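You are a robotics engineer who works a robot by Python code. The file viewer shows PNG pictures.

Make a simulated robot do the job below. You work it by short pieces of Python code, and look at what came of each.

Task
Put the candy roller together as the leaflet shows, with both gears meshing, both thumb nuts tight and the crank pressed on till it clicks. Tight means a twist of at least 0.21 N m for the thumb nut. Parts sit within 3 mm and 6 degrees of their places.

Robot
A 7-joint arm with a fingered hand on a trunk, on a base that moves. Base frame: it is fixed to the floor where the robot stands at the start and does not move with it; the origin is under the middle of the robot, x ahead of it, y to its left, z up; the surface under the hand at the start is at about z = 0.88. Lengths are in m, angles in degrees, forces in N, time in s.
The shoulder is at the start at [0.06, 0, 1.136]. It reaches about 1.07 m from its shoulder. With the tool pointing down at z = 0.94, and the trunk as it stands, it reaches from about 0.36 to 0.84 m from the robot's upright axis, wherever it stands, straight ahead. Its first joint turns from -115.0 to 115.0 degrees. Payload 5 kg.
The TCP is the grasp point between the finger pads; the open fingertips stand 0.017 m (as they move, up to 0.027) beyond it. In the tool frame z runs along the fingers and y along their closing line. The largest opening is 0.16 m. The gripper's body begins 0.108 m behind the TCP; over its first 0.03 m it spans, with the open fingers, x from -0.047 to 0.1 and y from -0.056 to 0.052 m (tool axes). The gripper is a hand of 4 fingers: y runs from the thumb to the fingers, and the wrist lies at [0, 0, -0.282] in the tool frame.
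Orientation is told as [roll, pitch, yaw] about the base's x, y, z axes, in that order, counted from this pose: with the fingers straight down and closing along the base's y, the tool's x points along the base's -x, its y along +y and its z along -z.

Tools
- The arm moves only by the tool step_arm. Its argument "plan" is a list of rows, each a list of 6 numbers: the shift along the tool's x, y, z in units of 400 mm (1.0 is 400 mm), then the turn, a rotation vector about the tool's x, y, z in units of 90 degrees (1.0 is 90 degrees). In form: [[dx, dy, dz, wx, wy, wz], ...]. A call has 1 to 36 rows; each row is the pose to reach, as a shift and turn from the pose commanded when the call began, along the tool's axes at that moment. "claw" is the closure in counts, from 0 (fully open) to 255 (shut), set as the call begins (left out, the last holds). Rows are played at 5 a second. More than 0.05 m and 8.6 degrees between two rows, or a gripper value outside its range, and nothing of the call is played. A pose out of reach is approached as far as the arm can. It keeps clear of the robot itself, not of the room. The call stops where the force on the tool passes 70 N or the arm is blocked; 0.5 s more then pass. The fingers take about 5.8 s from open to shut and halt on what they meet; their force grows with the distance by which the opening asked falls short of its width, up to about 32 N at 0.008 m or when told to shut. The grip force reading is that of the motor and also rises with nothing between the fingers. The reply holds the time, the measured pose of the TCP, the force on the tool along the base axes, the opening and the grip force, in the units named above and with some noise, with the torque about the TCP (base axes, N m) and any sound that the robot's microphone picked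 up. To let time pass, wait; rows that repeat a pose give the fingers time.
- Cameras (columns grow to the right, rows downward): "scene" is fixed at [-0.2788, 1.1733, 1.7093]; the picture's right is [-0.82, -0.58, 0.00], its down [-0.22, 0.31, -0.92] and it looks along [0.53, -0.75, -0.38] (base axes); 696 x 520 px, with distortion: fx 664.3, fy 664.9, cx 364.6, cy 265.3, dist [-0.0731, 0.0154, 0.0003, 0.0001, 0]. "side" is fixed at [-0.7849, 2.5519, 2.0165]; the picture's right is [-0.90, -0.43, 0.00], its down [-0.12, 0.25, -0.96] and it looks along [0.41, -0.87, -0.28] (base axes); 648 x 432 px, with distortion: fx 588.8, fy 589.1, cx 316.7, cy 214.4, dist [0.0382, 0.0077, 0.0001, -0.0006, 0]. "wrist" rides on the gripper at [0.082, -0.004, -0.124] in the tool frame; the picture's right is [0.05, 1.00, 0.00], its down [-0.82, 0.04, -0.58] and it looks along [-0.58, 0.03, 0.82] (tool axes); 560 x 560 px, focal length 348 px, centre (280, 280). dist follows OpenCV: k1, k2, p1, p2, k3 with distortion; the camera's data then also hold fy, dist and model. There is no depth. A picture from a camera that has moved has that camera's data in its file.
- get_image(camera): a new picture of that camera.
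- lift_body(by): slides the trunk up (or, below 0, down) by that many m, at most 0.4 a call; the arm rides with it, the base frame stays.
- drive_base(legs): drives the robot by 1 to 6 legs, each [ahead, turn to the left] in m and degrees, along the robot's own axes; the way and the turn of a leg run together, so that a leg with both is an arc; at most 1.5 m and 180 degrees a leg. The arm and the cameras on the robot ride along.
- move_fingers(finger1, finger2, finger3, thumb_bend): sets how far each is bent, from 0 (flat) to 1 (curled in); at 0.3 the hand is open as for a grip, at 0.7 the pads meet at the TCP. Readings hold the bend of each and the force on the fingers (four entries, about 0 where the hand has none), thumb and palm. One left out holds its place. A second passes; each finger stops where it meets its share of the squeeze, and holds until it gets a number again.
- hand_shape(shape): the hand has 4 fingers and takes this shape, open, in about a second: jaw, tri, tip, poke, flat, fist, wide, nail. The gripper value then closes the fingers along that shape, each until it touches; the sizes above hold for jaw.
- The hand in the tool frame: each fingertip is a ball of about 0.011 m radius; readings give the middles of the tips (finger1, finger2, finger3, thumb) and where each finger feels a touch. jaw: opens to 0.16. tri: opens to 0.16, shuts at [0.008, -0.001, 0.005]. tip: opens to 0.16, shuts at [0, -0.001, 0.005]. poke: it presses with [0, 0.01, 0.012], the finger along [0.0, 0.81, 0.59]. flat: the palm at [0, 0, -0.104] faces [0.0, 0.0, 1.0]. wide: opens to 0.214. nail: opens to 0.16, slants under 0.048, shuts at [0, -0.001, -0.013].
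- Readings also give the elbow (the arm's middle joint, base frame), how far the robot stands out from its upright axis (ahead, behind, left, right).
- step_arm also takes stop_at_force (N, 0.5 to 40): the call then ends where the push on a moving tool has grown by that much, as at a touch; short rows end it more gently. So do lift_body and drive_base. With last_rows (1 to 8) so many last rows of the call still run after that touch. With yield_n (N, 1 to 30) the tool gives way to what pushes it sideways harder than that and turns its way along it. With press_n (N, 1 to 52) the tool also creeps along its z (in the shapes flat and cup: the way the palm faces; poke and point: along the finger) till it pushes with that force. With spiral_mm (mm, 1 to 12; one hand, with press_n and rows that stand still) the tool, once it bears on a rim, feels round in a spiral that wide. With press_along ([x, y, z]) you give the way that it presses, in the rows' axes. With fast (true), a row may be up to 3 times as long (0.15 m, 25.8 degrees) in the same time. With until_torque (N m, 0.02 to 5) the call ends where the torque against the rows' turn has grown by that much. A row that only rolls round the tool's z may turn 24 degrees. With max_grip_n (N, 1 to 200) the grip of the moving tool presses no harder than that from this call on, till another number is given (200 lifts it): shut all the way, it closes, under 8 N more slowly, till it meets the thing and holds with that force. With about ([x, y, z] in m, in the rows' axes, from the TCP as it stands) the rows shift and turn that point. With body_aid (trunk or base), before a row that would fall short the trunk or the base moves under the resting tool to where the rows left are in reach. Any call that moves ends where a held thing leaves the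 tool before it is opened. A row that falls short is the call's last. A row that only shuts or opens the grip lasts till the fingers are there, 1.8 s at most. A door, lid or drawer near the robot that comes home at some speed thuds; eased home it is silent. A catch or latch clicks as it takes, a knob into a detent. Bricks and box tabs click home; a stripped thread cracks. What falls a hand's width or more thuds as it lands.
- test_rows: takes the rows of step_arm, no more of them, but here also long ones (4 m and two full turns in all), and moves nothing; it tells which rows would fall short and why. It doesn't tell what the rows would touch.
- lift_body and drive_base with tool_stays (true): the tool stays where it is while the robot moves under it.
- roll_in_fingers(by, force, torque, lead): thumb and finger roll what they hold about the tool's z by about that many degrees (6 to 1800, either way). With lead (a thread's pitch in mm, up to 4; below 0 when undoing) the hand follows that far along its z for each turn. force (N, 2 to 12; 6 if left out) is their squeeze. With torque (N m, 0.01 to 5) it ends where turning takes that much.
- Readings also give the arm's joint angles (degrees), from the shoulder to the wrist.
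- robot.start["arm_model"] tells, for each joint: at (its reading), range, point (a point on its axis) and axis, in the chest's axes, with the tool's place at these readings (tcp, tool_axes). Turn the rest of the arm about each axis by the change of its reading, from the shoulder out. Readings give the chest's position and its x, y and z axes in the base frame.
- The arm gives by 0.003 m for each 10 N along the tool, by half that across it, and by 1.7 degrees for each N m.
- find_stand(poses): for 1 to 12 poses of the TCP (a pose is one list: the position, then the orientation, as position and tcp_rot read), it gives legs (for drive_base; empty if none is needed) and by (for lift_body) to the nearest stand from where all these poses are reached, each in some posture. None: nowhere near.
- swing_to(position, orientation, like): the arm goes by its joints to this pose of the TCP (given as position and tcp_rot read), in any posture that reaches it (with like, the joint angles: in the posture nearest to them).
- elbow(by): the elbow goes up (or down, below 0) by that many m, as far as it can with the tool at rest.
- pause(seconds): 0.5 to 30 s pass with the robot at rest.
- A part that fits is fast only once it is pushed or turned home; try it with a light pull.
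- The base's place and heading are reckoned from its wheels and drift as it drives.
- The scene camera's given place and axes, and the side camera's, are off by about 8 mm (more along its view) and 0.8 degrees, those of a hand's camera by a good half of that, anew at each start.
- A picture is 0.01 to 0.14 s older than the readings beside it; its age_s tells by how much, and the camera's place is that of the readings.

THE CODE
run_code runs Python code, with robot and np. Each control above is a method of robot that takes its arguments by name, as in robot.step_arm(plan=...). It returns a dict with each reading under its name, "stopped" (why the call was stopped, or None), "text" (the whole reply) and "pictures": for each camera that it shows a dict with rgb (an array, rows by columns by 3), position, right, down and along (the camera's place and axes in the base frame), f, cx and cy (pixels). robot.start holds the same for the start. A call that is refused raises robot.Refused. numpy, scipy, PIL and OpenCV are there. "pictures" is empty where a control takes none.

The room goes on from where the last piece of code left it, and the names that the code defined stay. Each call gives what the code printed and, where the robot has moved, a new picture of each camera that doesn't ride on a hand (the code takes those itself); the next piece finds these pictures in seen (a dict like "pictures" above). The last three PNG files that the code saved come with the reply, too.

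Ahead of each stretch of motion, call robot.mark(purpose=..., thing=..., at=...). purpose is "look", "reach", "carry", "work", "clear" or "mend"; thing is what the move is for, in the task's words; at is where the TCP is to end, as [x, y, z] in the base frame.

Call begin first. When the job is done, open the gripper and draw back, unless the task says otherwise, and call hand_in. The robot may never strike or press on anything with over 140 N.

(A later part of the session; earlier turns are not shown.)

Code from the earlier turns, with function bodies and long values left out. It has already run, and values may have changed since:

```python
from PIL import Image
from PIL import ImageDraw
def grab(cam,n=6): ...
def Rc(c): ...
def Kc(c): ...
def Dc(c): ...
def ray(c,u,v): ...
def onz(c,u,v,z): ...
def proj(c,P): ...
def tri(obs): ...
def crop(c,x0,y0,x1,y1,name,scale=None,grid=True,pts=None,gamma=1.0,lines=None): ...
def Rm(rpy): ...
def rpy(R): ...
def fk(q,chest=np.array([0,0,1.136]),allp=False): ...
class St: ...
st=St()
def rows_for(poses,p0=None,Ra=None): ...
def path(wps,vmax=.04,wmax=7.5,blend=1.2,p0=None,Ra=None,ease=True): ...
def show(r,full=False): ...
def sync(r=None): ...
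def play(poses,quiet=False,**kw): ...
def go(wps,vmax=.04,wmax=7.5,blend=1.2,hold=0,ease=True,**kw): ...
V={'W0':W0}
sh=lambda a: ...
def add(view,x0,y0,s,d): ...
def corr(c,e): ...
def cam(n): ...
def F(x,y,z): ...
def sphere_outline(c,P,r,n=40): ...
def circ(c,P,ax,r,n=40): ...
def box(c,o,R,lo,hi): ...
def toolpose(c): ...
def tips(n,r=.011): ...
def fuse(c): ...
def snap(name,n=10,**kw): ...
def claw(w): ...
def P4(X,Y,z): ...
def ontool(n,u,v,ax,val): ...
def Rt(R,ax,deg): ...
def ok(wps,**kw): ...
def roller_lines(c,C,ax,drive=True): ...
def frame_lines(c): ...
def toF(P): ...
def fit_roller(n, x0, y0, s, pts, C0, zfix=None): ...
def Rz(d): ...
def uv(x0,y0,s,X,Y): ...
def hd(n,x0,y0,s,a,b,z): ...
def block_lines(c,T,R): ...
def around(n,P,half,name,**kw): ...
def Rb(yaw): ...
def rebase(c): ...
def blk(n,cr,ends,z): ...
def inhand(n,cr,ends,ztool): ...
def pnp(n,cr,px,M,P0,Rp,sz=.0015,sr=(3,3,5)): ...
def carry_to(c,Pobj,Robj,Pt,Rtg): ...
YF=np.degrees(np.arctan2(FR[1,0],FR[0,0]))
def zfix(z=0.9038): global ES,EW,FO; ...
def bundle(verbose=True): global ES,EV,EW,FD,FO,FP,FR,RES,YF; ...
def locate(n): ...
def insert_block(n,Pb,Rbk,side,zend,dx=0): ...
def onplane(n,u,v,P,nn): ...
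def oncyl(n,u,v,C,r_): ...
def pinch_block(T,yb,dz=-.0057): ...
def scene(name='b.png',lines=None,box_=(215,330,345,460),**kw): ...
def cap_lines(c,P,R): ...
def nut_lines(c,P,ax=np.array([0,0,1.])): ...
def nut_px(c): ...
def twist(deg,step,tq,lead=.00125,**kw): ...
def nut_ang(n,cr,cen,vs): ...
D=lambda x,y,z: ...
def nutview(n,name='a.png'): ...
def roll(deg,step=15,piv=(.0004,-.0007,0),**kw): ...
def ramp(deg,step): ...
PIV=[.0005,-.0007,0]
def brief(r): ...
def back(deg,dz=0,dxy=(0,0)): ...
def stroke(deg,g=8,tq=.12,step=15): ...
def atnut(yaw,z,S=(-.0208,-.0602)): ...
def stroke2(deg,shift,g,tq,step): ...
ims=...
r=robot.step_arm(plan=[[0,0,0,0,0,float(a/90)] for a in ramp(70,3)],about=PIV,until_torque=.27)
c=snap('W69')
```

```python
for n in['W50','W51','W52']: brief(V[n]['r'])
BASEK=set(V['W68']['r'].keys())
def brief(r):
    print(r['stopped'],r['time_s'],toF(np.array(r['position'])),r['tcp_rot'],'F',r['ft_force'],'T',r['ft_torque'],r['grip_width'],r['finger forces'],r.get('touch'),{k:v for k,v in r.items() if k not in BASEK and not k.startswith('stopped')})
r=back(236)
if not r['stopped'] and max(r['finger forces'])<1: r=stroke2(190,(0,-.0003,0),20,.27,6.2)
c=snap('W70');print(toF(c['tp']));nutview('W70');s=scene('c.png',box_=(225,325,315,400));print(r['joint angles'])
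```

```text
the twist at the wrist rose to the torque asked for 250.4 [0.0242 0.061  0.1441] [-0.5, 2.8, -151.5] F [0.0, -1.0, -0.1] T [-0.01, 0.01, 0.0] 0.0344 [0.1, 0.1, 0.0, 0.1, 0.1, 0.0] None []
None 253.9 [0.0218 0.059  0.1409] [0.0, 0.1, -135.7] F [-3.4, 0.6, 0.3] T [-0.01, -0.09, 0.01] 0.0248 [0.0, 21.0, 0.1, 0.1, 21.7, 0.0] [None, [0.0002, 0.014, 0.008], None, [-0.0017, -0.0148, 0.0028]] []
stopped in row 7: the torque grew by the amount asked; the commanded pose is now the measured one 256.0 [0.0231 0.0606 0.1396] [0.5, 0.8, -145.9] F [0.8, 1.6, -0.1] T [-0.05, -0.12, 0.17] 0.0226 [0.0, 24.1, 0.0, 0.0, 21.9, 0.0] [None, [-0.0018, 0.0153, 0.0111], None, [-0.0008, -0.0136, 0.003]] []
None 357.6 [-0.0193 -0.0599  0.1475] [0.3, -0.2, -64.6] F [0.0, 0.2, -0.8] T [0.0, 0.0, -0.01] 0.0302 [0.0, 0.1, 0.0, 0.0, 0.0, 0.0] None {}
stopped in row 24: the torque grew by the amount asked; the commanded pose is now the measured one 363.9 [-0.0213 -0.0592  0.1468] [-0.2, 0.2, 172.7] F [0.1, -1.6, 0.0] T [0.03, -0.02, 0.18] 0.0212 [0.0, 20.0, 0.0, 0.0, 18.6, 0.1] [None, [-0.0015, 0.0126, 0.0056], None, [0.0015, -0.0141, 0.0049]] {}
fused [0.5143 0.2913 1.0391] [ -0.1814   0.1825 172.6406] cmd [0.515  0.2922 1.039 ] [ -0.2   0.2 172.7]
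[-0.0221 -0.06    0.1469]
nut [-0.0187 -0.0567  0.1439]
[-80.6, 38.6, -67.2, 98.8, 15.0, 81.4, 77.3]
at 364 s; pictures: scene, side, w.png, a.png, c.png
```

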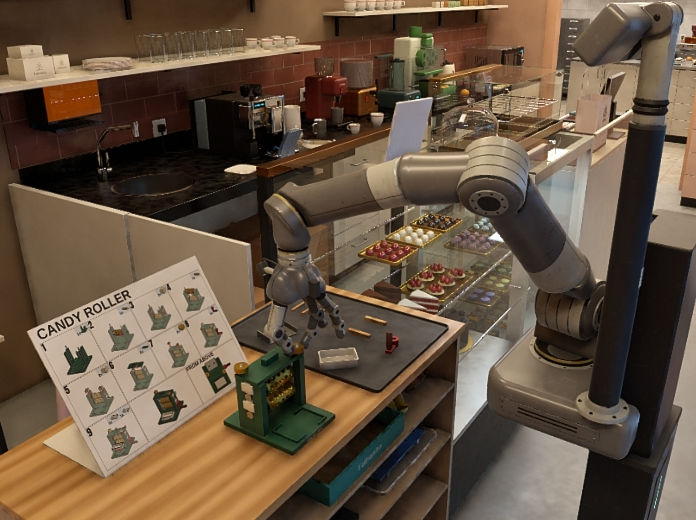

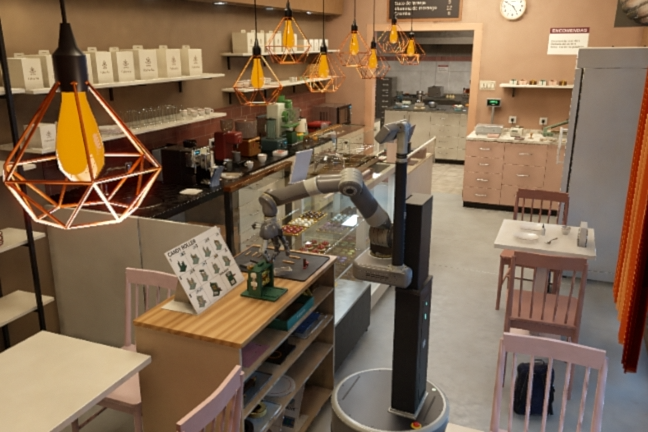

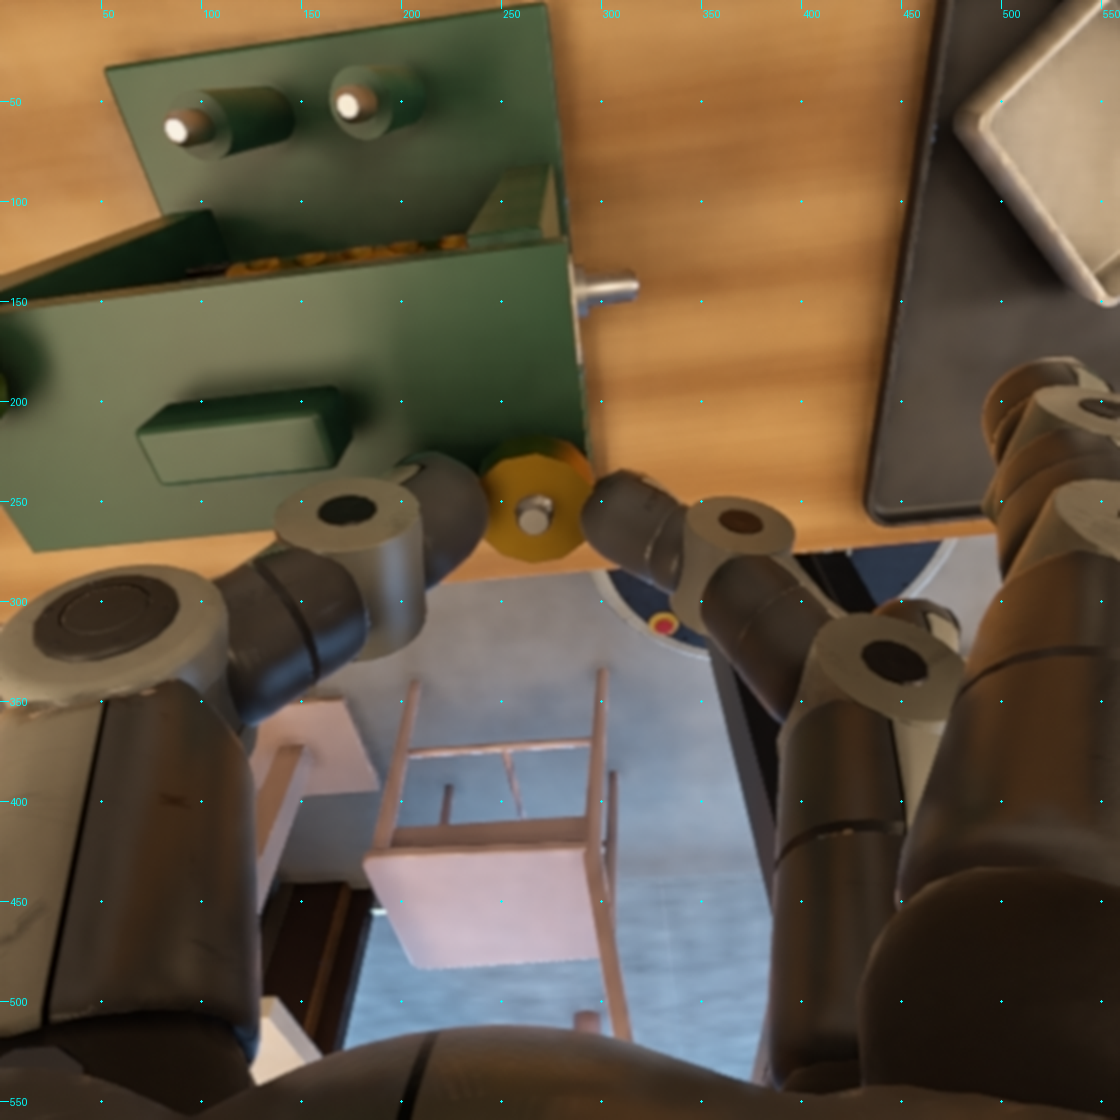

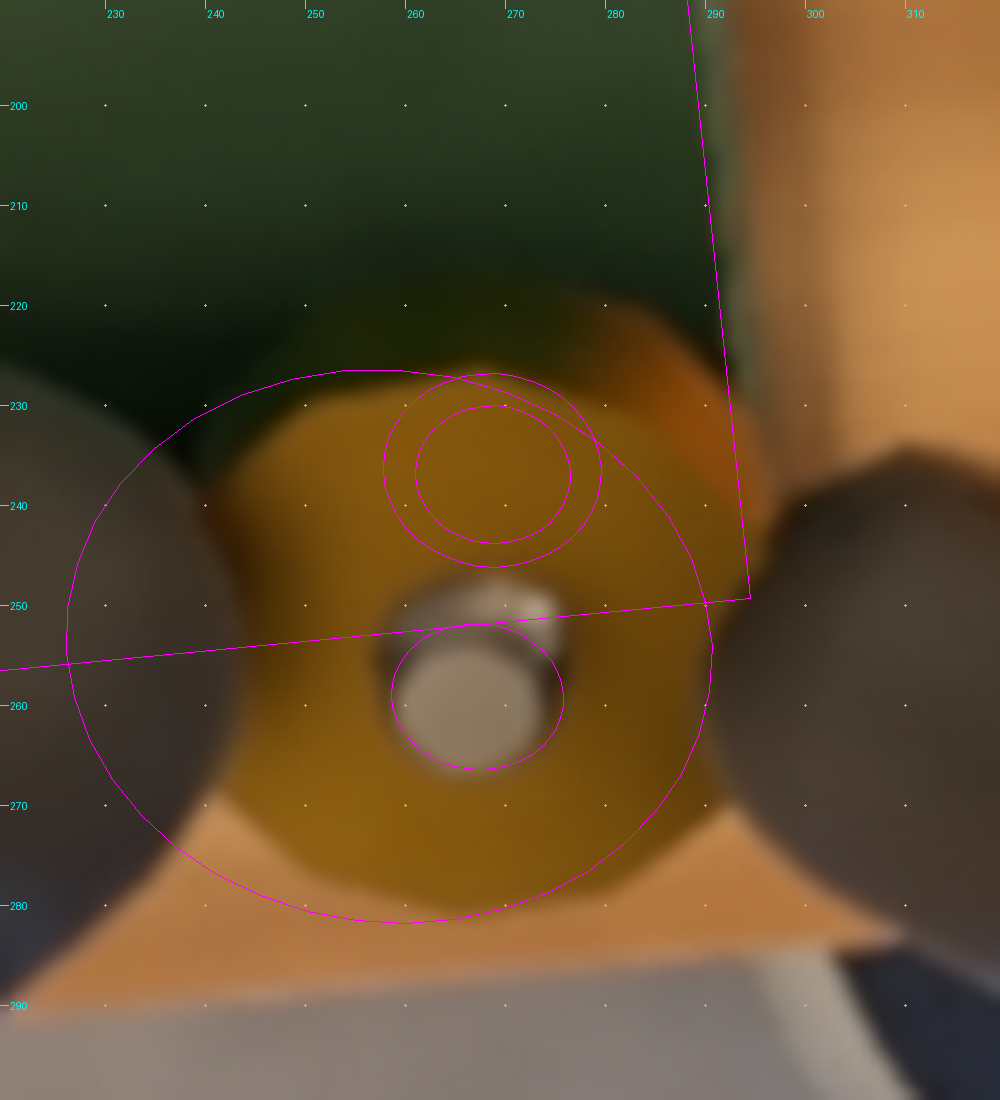

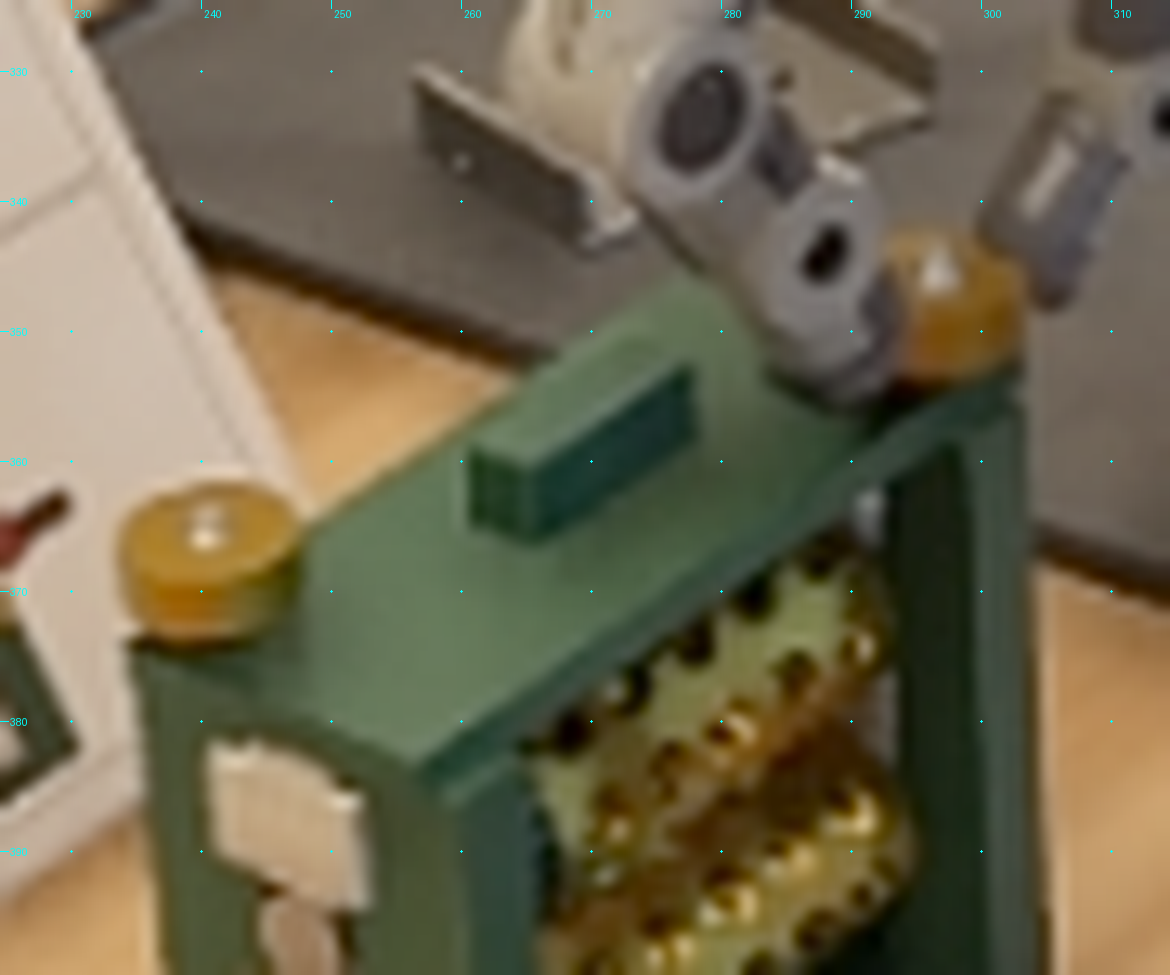

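```python
r=robot.step_arm(plan=[[0,0,0,0,0,a/90] for a in(1.5,3,4.5,6,7)],about=PIV);sync(r);brief(r)
c=snap('W71');print(toF(c['tp']));nutview('W71')
```

```text
None 365.1 [-0.0212 -0.0592  0.1471] [-0.4, 0.5, 166.0] F [-0.1, -0.3, -0.1] T [0.02, -0.04, 0.34] 0.0216 [0.0, 22.2, 0.0, 0.1, 21.0, 0.1] [None, [-0.001, 0.0134, 0.0055], None, [0.0021, -0.0147, 0.0058]] {}
fused [0.5145 0.2921 1.0393] [ -0.336    0.4481 166.0999] cmd [0.5151 0.2922 1.0393] [ -0.4   0.5 166. ]
[-0.0218 -0.0592  0.1471]
nut [-0.0178 -0.0568  0.1441]
at 365 s; pictures: scene, side, w.png, a.png
```

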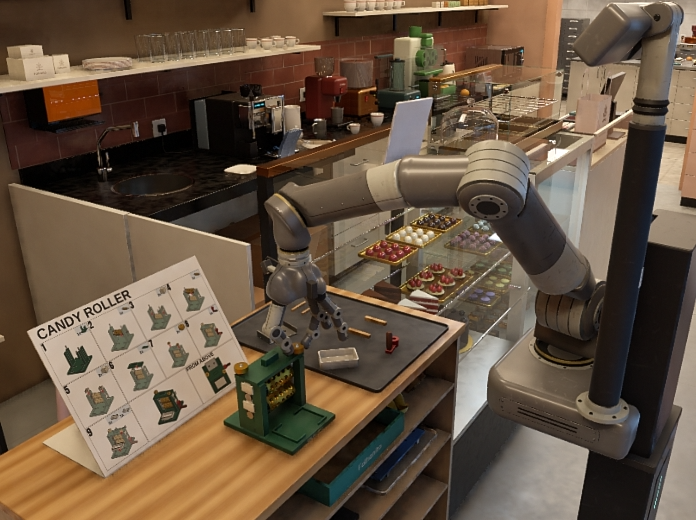

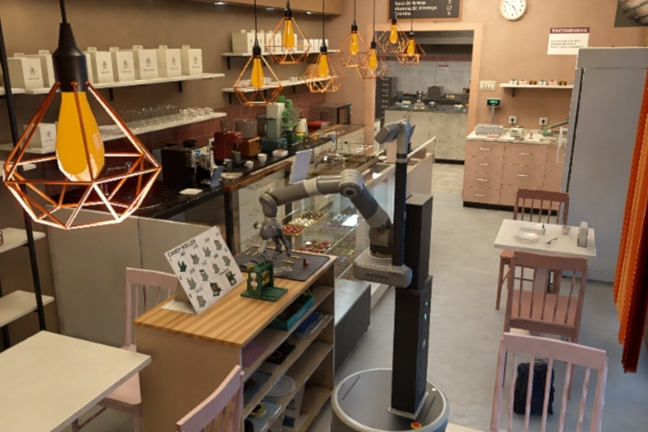

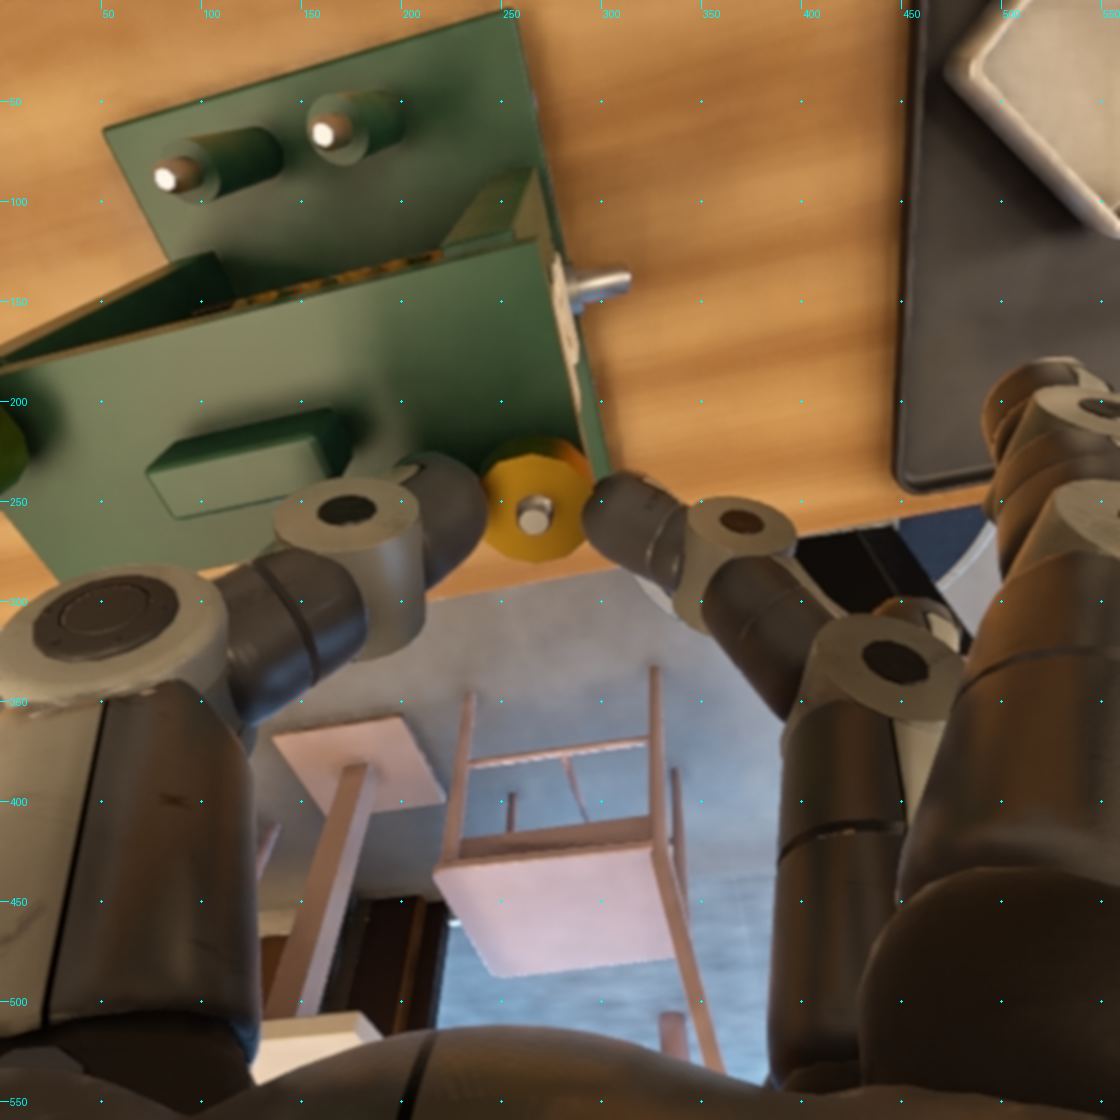

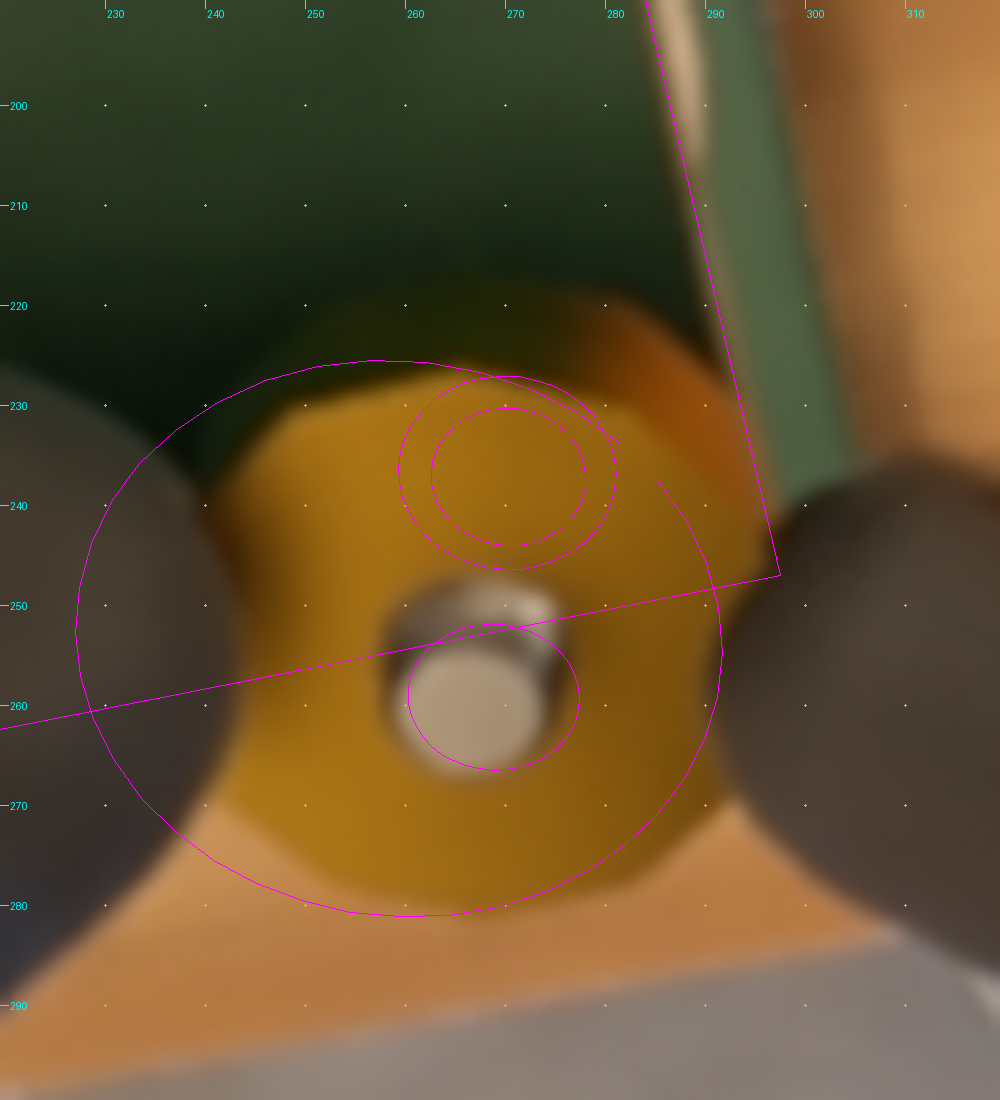

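```python
rebase(V['W71']);SL=(.0209,.0602);SRr=(-.0208,-.0602)
robot.mark(purpose='reach',thing='thumb nut',at=atnut(50,.146,SL)[0].tolist())
p0,R0=st.p.copy(),st.R.copy()
wps=[atnut(-190,.178),atnut(-120,.188,(-.01,-.028)),atnut(-40,.188,(.008,.022)),atnut(42,.183,SL),atnut(50,.170,SL)]
ps=[(p0,R0)]+path(wps,vmax=.014,wmax=16,blend=1.5)
print(robot.test_rows(plan=rows_for(ps))['text'].split('\n')[0],len(ps))
r=play(ps,claw=claw(.034),fast=True,quiet=True);brief(r)
c=snap('W72');print(toF(c['tp']))
def nutviewL(n,name='a.png'):
    c=V[n];k=cam(n)
    crop(c,220,190,320,300,name,scale=10,lines=cap_lines(k,F(0,0,.124),Rz(YF))[:1]+[circ(k,F(FD['sx'],FD['sy'],.1445),[0,0,1],.0037)])
nutviewL('W72')
```

```text
would fall short: row 14 (row 14: joint 6, 7 at its end (1 is at the shoulder); short by 0.001 m and 8.0 degrees; another posture of the arm reaches the last pose; with body_aid the robot looks for a place from which the rows are in reach) 29
None 372.0 [0.0081 0.0165 0.1868] [-0.1, 0.2, 120.2] F [-0.7, -0.2, -0.6] T [0.01, -0.01, 0.02] 0.034 [0.1, 0.0, 0.0, 0.0, 0.0, 0.0] None {'out of reach, approached as far as the arm can': 'row 22 (row 22: joint 7 at its end (1 is at the shoulder); short by 0.002 m and 4.0 degrees)'}
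fused [0.5406 0.3698 1.0792] [  0.463    0.1595 107.0637] cmd [0.5412 0.3691 1.079 ] [  0.4546   0.1324 120.2022]
[0.0076 0.0173 0.1869]
at 372 s; pictures: scene, side, w.png, a.png
```

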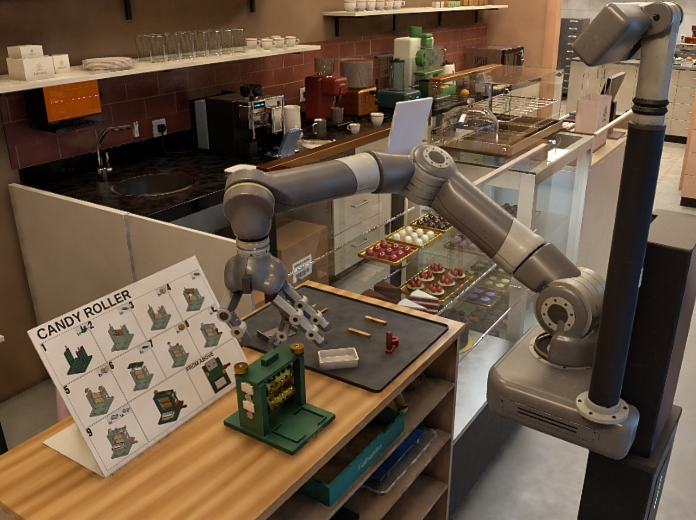

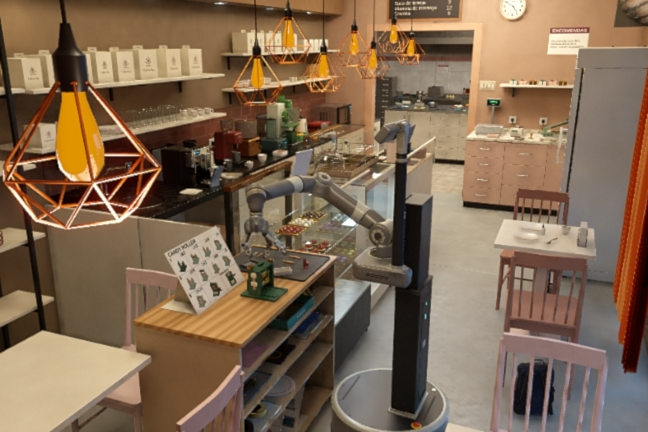

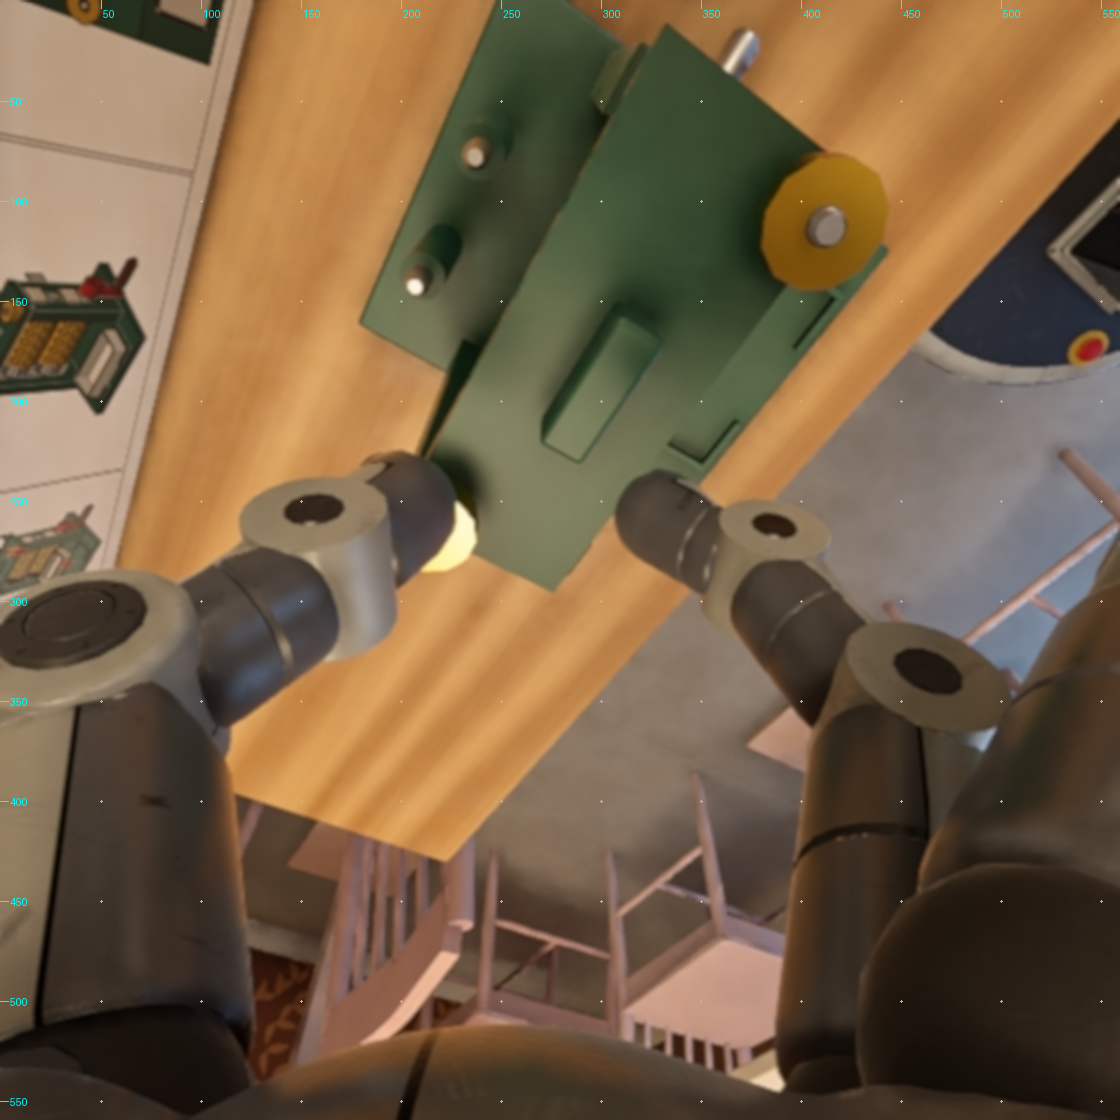

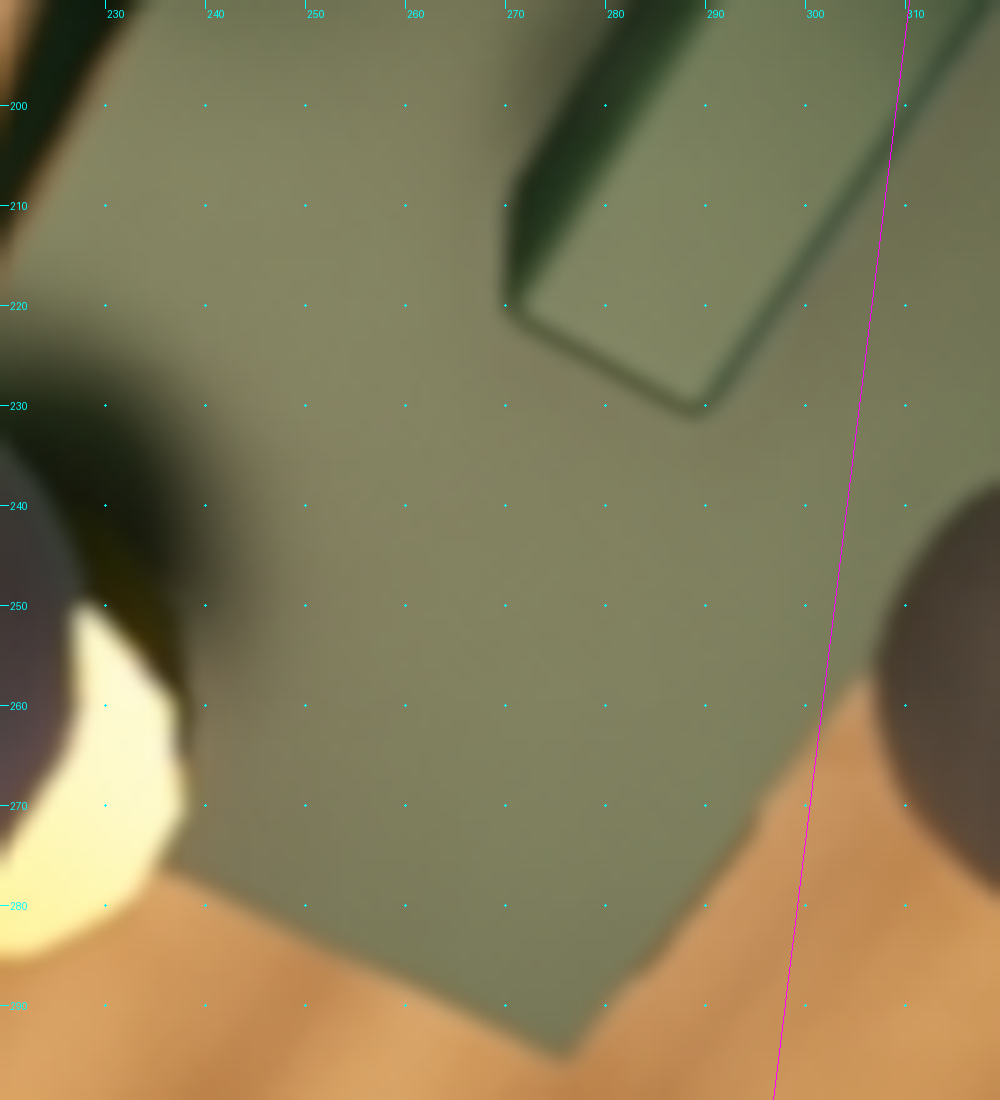

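```python
print([round(rpy(R)[2]) for p,R in ps])
sp,sR=st.p.copy(),st.R.copy();st.p,st.R=p0,R0;print(np.array(rows_for(ps))[:,5]*90);st.p,st.R=sp,sR
print(r['text'])
```

```text
[0, 5, 20, 35, 51, 67, 83, 98, 114, 130, 146, 161, 177, -167, -151, -136, -120, -104, -89, -73, -57, -41, -26, -10, 6, 21, 36, 47, 50]
[   0.       -5.1995  -19.5978  -35.4489  -51.0882  -66.9359  -82.5752  -98.2144 -114.0622 -129.7014 -145.5492 -161.1884 -177.0362  167.3074  151.4596
  135.8204  120.1811  104.3334   88.6941   72.8464   57.2071   41.3594   25.7201   10.0809   -5.7652  -21.3112  -35.9795  -46.6434  -49.9976]
time_s: 372.0
position: [0.5412, 0.3691, 1.079]
tcp_rot: [-0.1, 0.2, 120.2]
ft_force: [-0.7, -0.2, -0.6]
ft_torque: [0.01, -0.01, 0.02]
grip_width: 0.034
finger_force: 0.1
shape: tip
bend: [0.01, 0.61, 0.02, 0.61]
finger forces: [0.1, 0.0, 0.0, 0.0, 0.0, 0.0]
fingertips: [[0.03, 0.1245, -0.0149], [0.0003, 0.0285, 0.0071], [-0.0301, 0.125, -0.0154], [0.0, -0.0303, 0.0048]]
joint angles: [6.2, 57.7, 83.6, 81.0, -92.3, 108.8, -172.4]
elbow: [0.3923, 0.0021, 1.3434]
out of reach, approached as far as the arm can: row 22 (row 22: joint 7 at its end (1 is at the shoulder); short by 0.002 m and 4.0 degrees)
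joints allow a turn about the tool's z of: [360.0, 0.0]
trunk travel left (down, up): [-0.749, 0.241]
robot x, y, heading: [-0.0013, -0.001, -0.3]
stands out: [0.62, 0.302, 0.437, 0.345]
chest position: [-0.001, 0.0015, 1.1396]
chest axes: [[1.0, -0.0001, -0.0004], [0.0001, 1.0, -0.0002], [0.0004, 0.0002, 1.0]]
at 372 s; pictures: none, as the robot has not moved
```

```python
R0=np.diag([-1.,1,-1]); sync(r)
import dis,types
GL=set()
for nme,f in list(globals().items()):
    if isinstance(f,types.FunctionType) and f.__globals__ is globals():
        def walk(co):
            for i in dis.get_instructions(co):
                if i.opname=='LOAD_GLOBAL' and i.argval in globals() and not callable(globals()[i.argval]) and not isinstance(globals()[i.argval],types.ModuleType): GL.add(i.argval)
            for k_ in co.co_consts:
                if isinstance(k_,types.CodeType): walk(k_)
        walk(f.__code__)
print('reserved',sorted(GL))
c=snap('W72');rebase(c)
wps=[atnut(88,.183,SL),atnut(75,.168,SL)]
if ok(wps,vmax=.012):
    robot.mark(purpose='reach',thing='thumb nut',at=atnut(75,.146,SL)[0].tolist())
    r=go(wps,vmax=.012,quiet=True);brief(r)
    c=snap('W73');print(toF(c['tp']));nutviewL('W73')
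```

```text
reserved ['AM', 'BASEK', 'CR', 'CT', 'ES', 'EV', 'EW', 'FD', 'FO', 'FP', 'FR', 'OB', 'PIV', 'R0', 'RES', 'S0', 'TB', 'V', 'YF', 'c', 'dims0', 'robot', 'st']
fused [0.5406 0.3698 1.0792] [ -0.0442   0.2033 120.238 ] cmd [0.5412 0.3691 1.079 ] [ -0.1   0.2 120.2]
every row is in reach
None 373.8 [0.0206 0.062  0.1674] [-0.3, 0.3, 75.1] F [0.0, 0.1, 0.0] T [-0.02, 0.0, 0.01] 0.034 [0.0, 0.0, 0.0, 0.1, 0.1, 0.1] None {}
fused [0.5518 0.415  1.06  ] [-0.2812  0.1917 74.9968] cmd [0.5515 0.4139 1.0602] [ 0.  0. 75.]
[0.0207 0.062  0.1678]
at 374 s; pictures: scene, side, w.png, a.png
```

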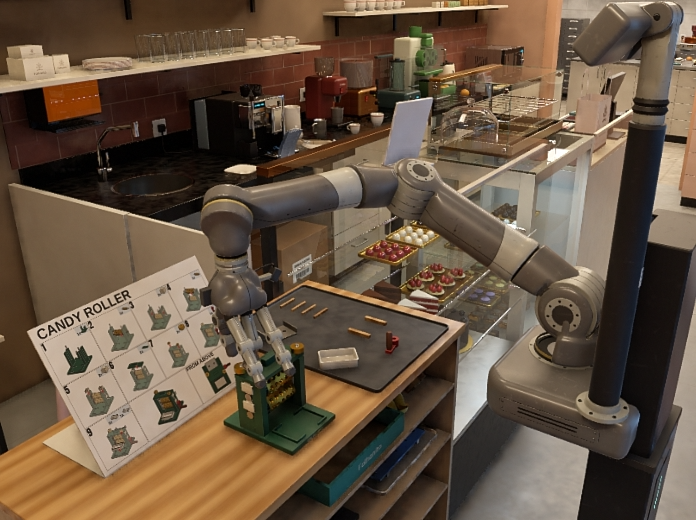

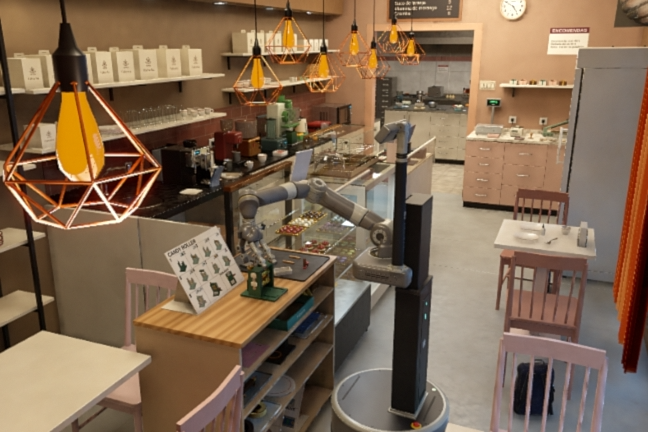

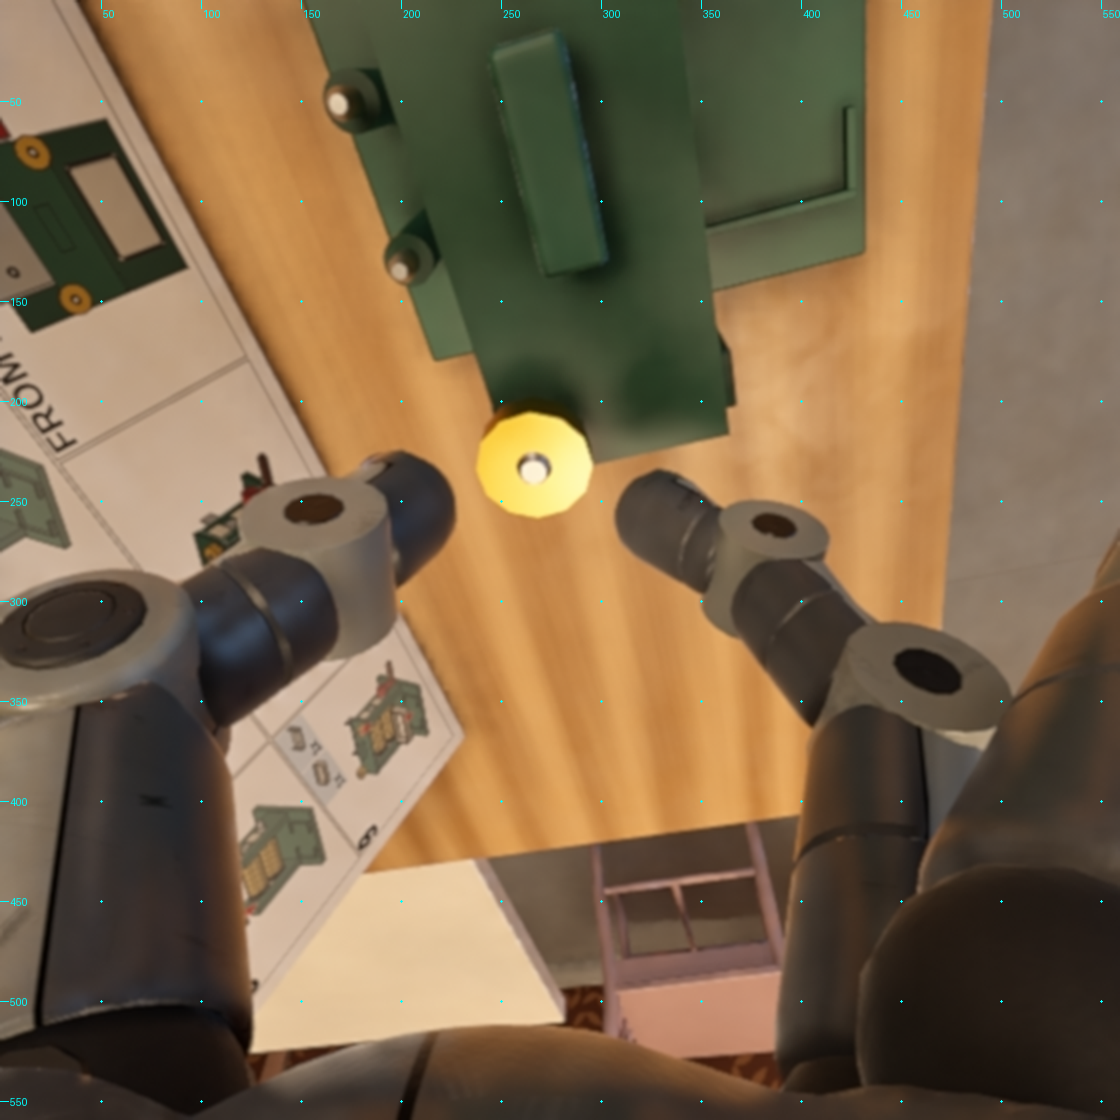

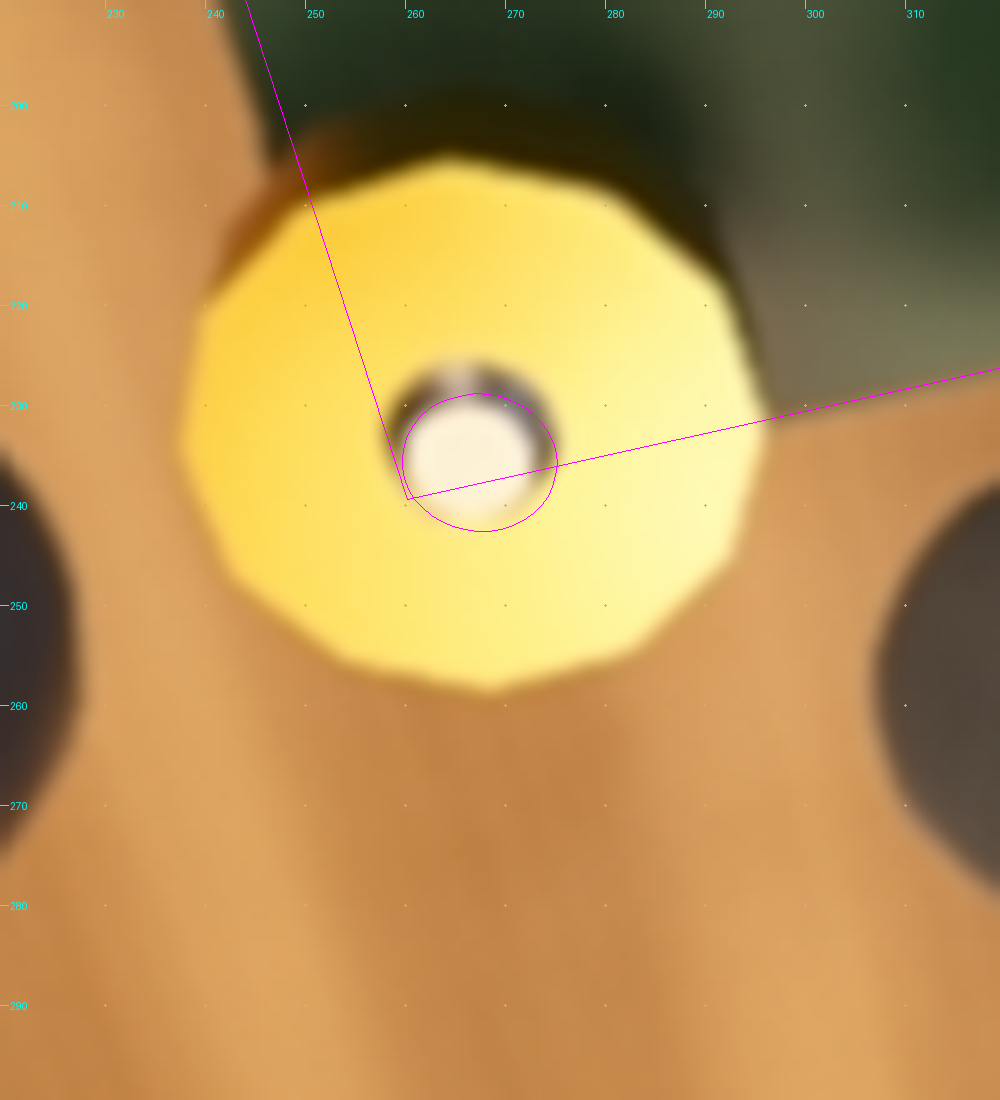

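```python
rebase(V['W73']);SL=(.0212,.0601)
r=go([atnut(75,.1462,SL)],vmax=.006,stop_at_force=3,claw=claw(.031),quiet=True);brief(r)
c=snap('W74');print(toF(c['tp']));nutviewL('W74')
```

```text
None 375.3 [0.0199 0.0602 0.1447] [0.2, -0.1, 75.1] F [-0.4, -0.7, -0.5] T [0.01, 0.01, 0.01] 0.0304 [0.1, 0.0, 0.0, 0.1, 0.0, 0.0] None {}
fused [0.5508 0.4135 1.0385] [ 0.1263 -0.1369 75.1837] cmd [0.5518 0.4138 1.0384] [ 0.  0. 75.]
[0.0196 0.0605 0.1463]
at 375 s; pictures: scene, side, w.png, a.png
```

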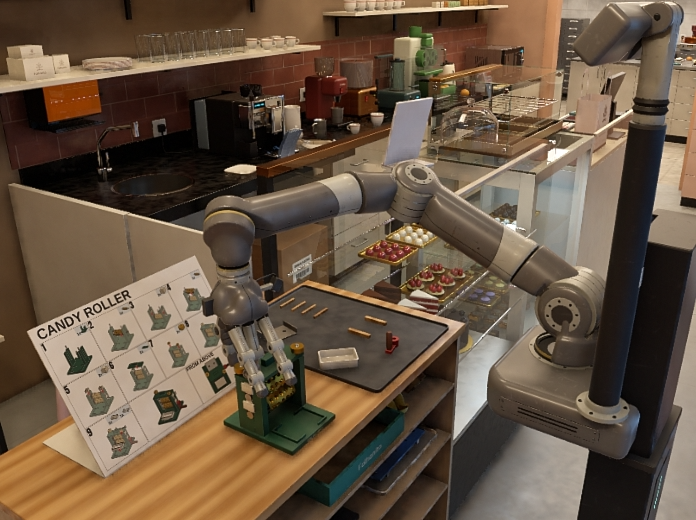

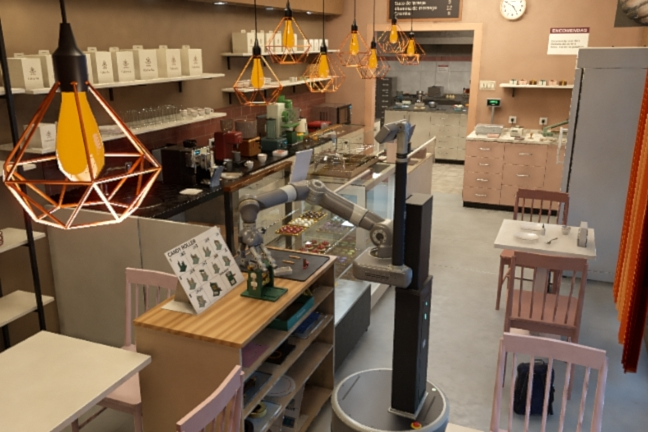

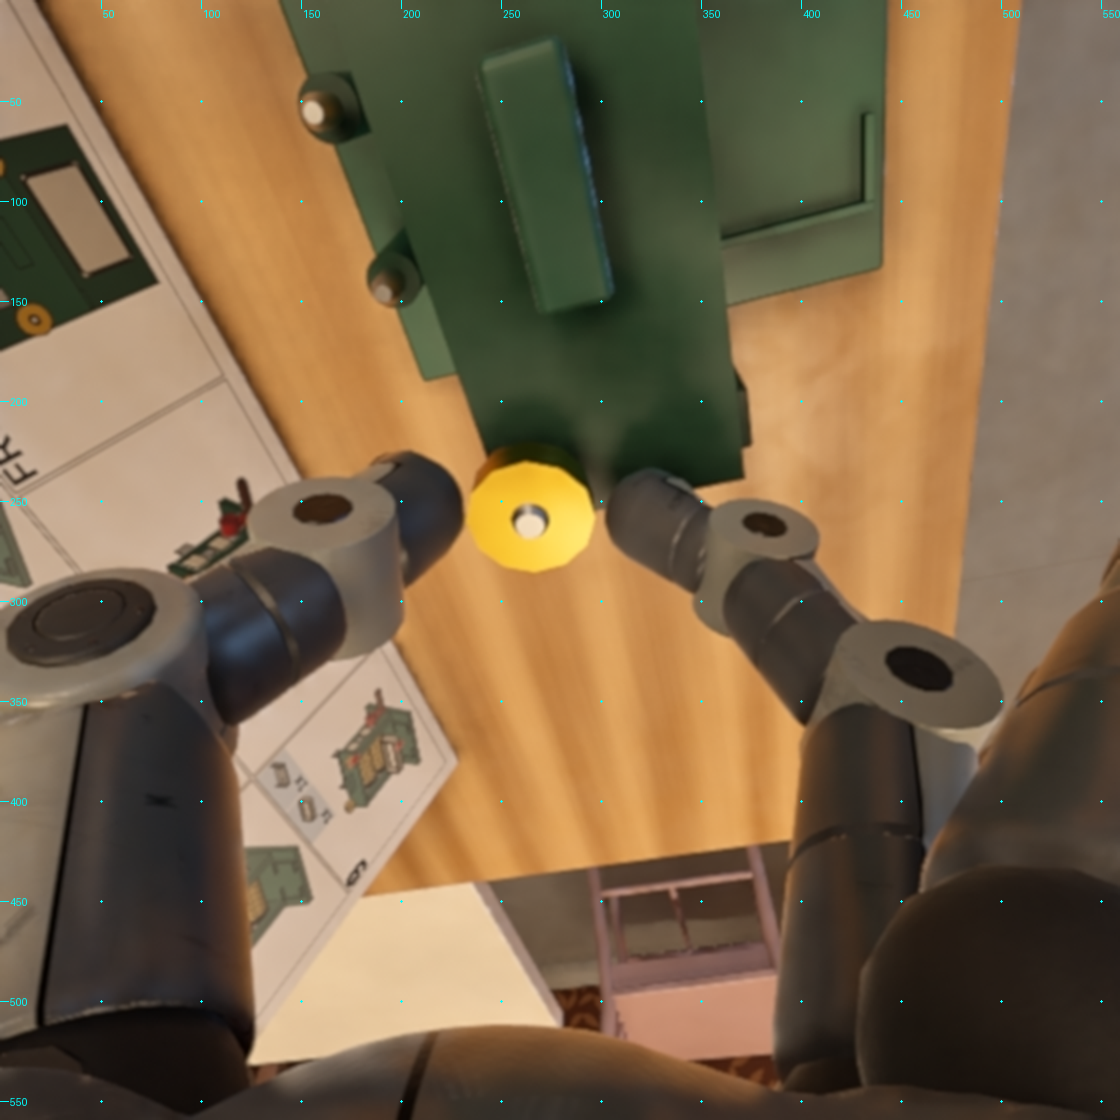

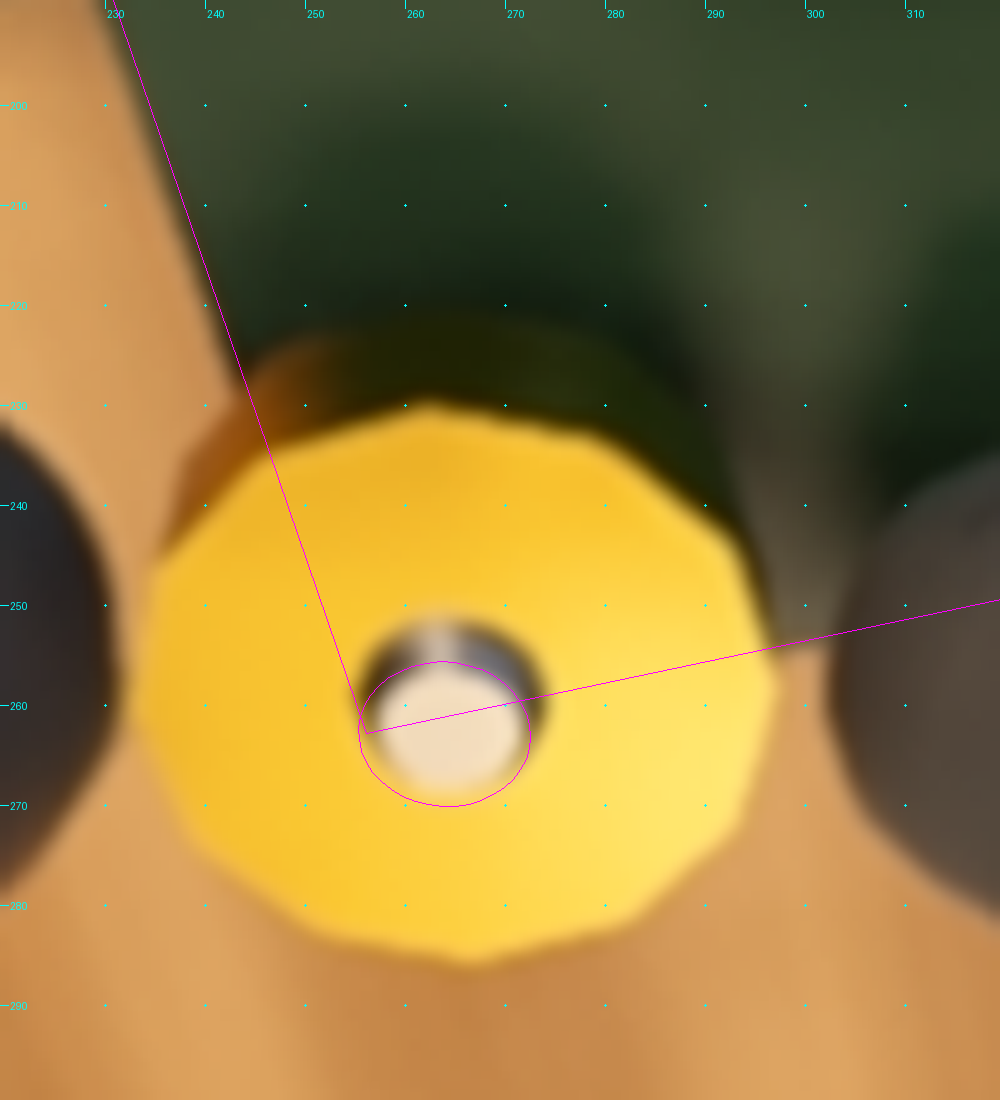

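```python
robot.mark(purpose='work',thing='thumb nut',at=atnut(-100,.146,SL)[0].tolist())
r=stroke2(225,(-.0004,-.0007,-.0003),18,.27,7.6)
c=snap('W75');print(toF(c['tp']));nutviewL('W75');s=scene('c.png',box_=(215,325,305,400));print(r['joint angles'])
```

```text
None 383.1 [0.021  0.0579 0.1457] [-0.1, 0.3, -150.0] F [-1.8, 3.6, 0.2] T [0.0, -0.01, -0.01] 0.0202 [0.1, 15.4, 0.0, 0.1, 18.9, 0.0] [None, [-0.0012, 0.0129, 0.0062], None, [0.0004, -0.0138, 0.0038]] {}
fused [0.5524 0.4121 1.0386] [  -0.0223    0.3115 -149.9856] cmd [0.5523 0.411  1.0379] [  -0.1    0.3 -150. ]
[0.0211 0.059  0.1463]
[-0.1, 67.6, 87.1, 75.5, -105.0, 113.2, 98.4]
at 383 s; pictures: scene, side, w.png, a.png, c.png
```

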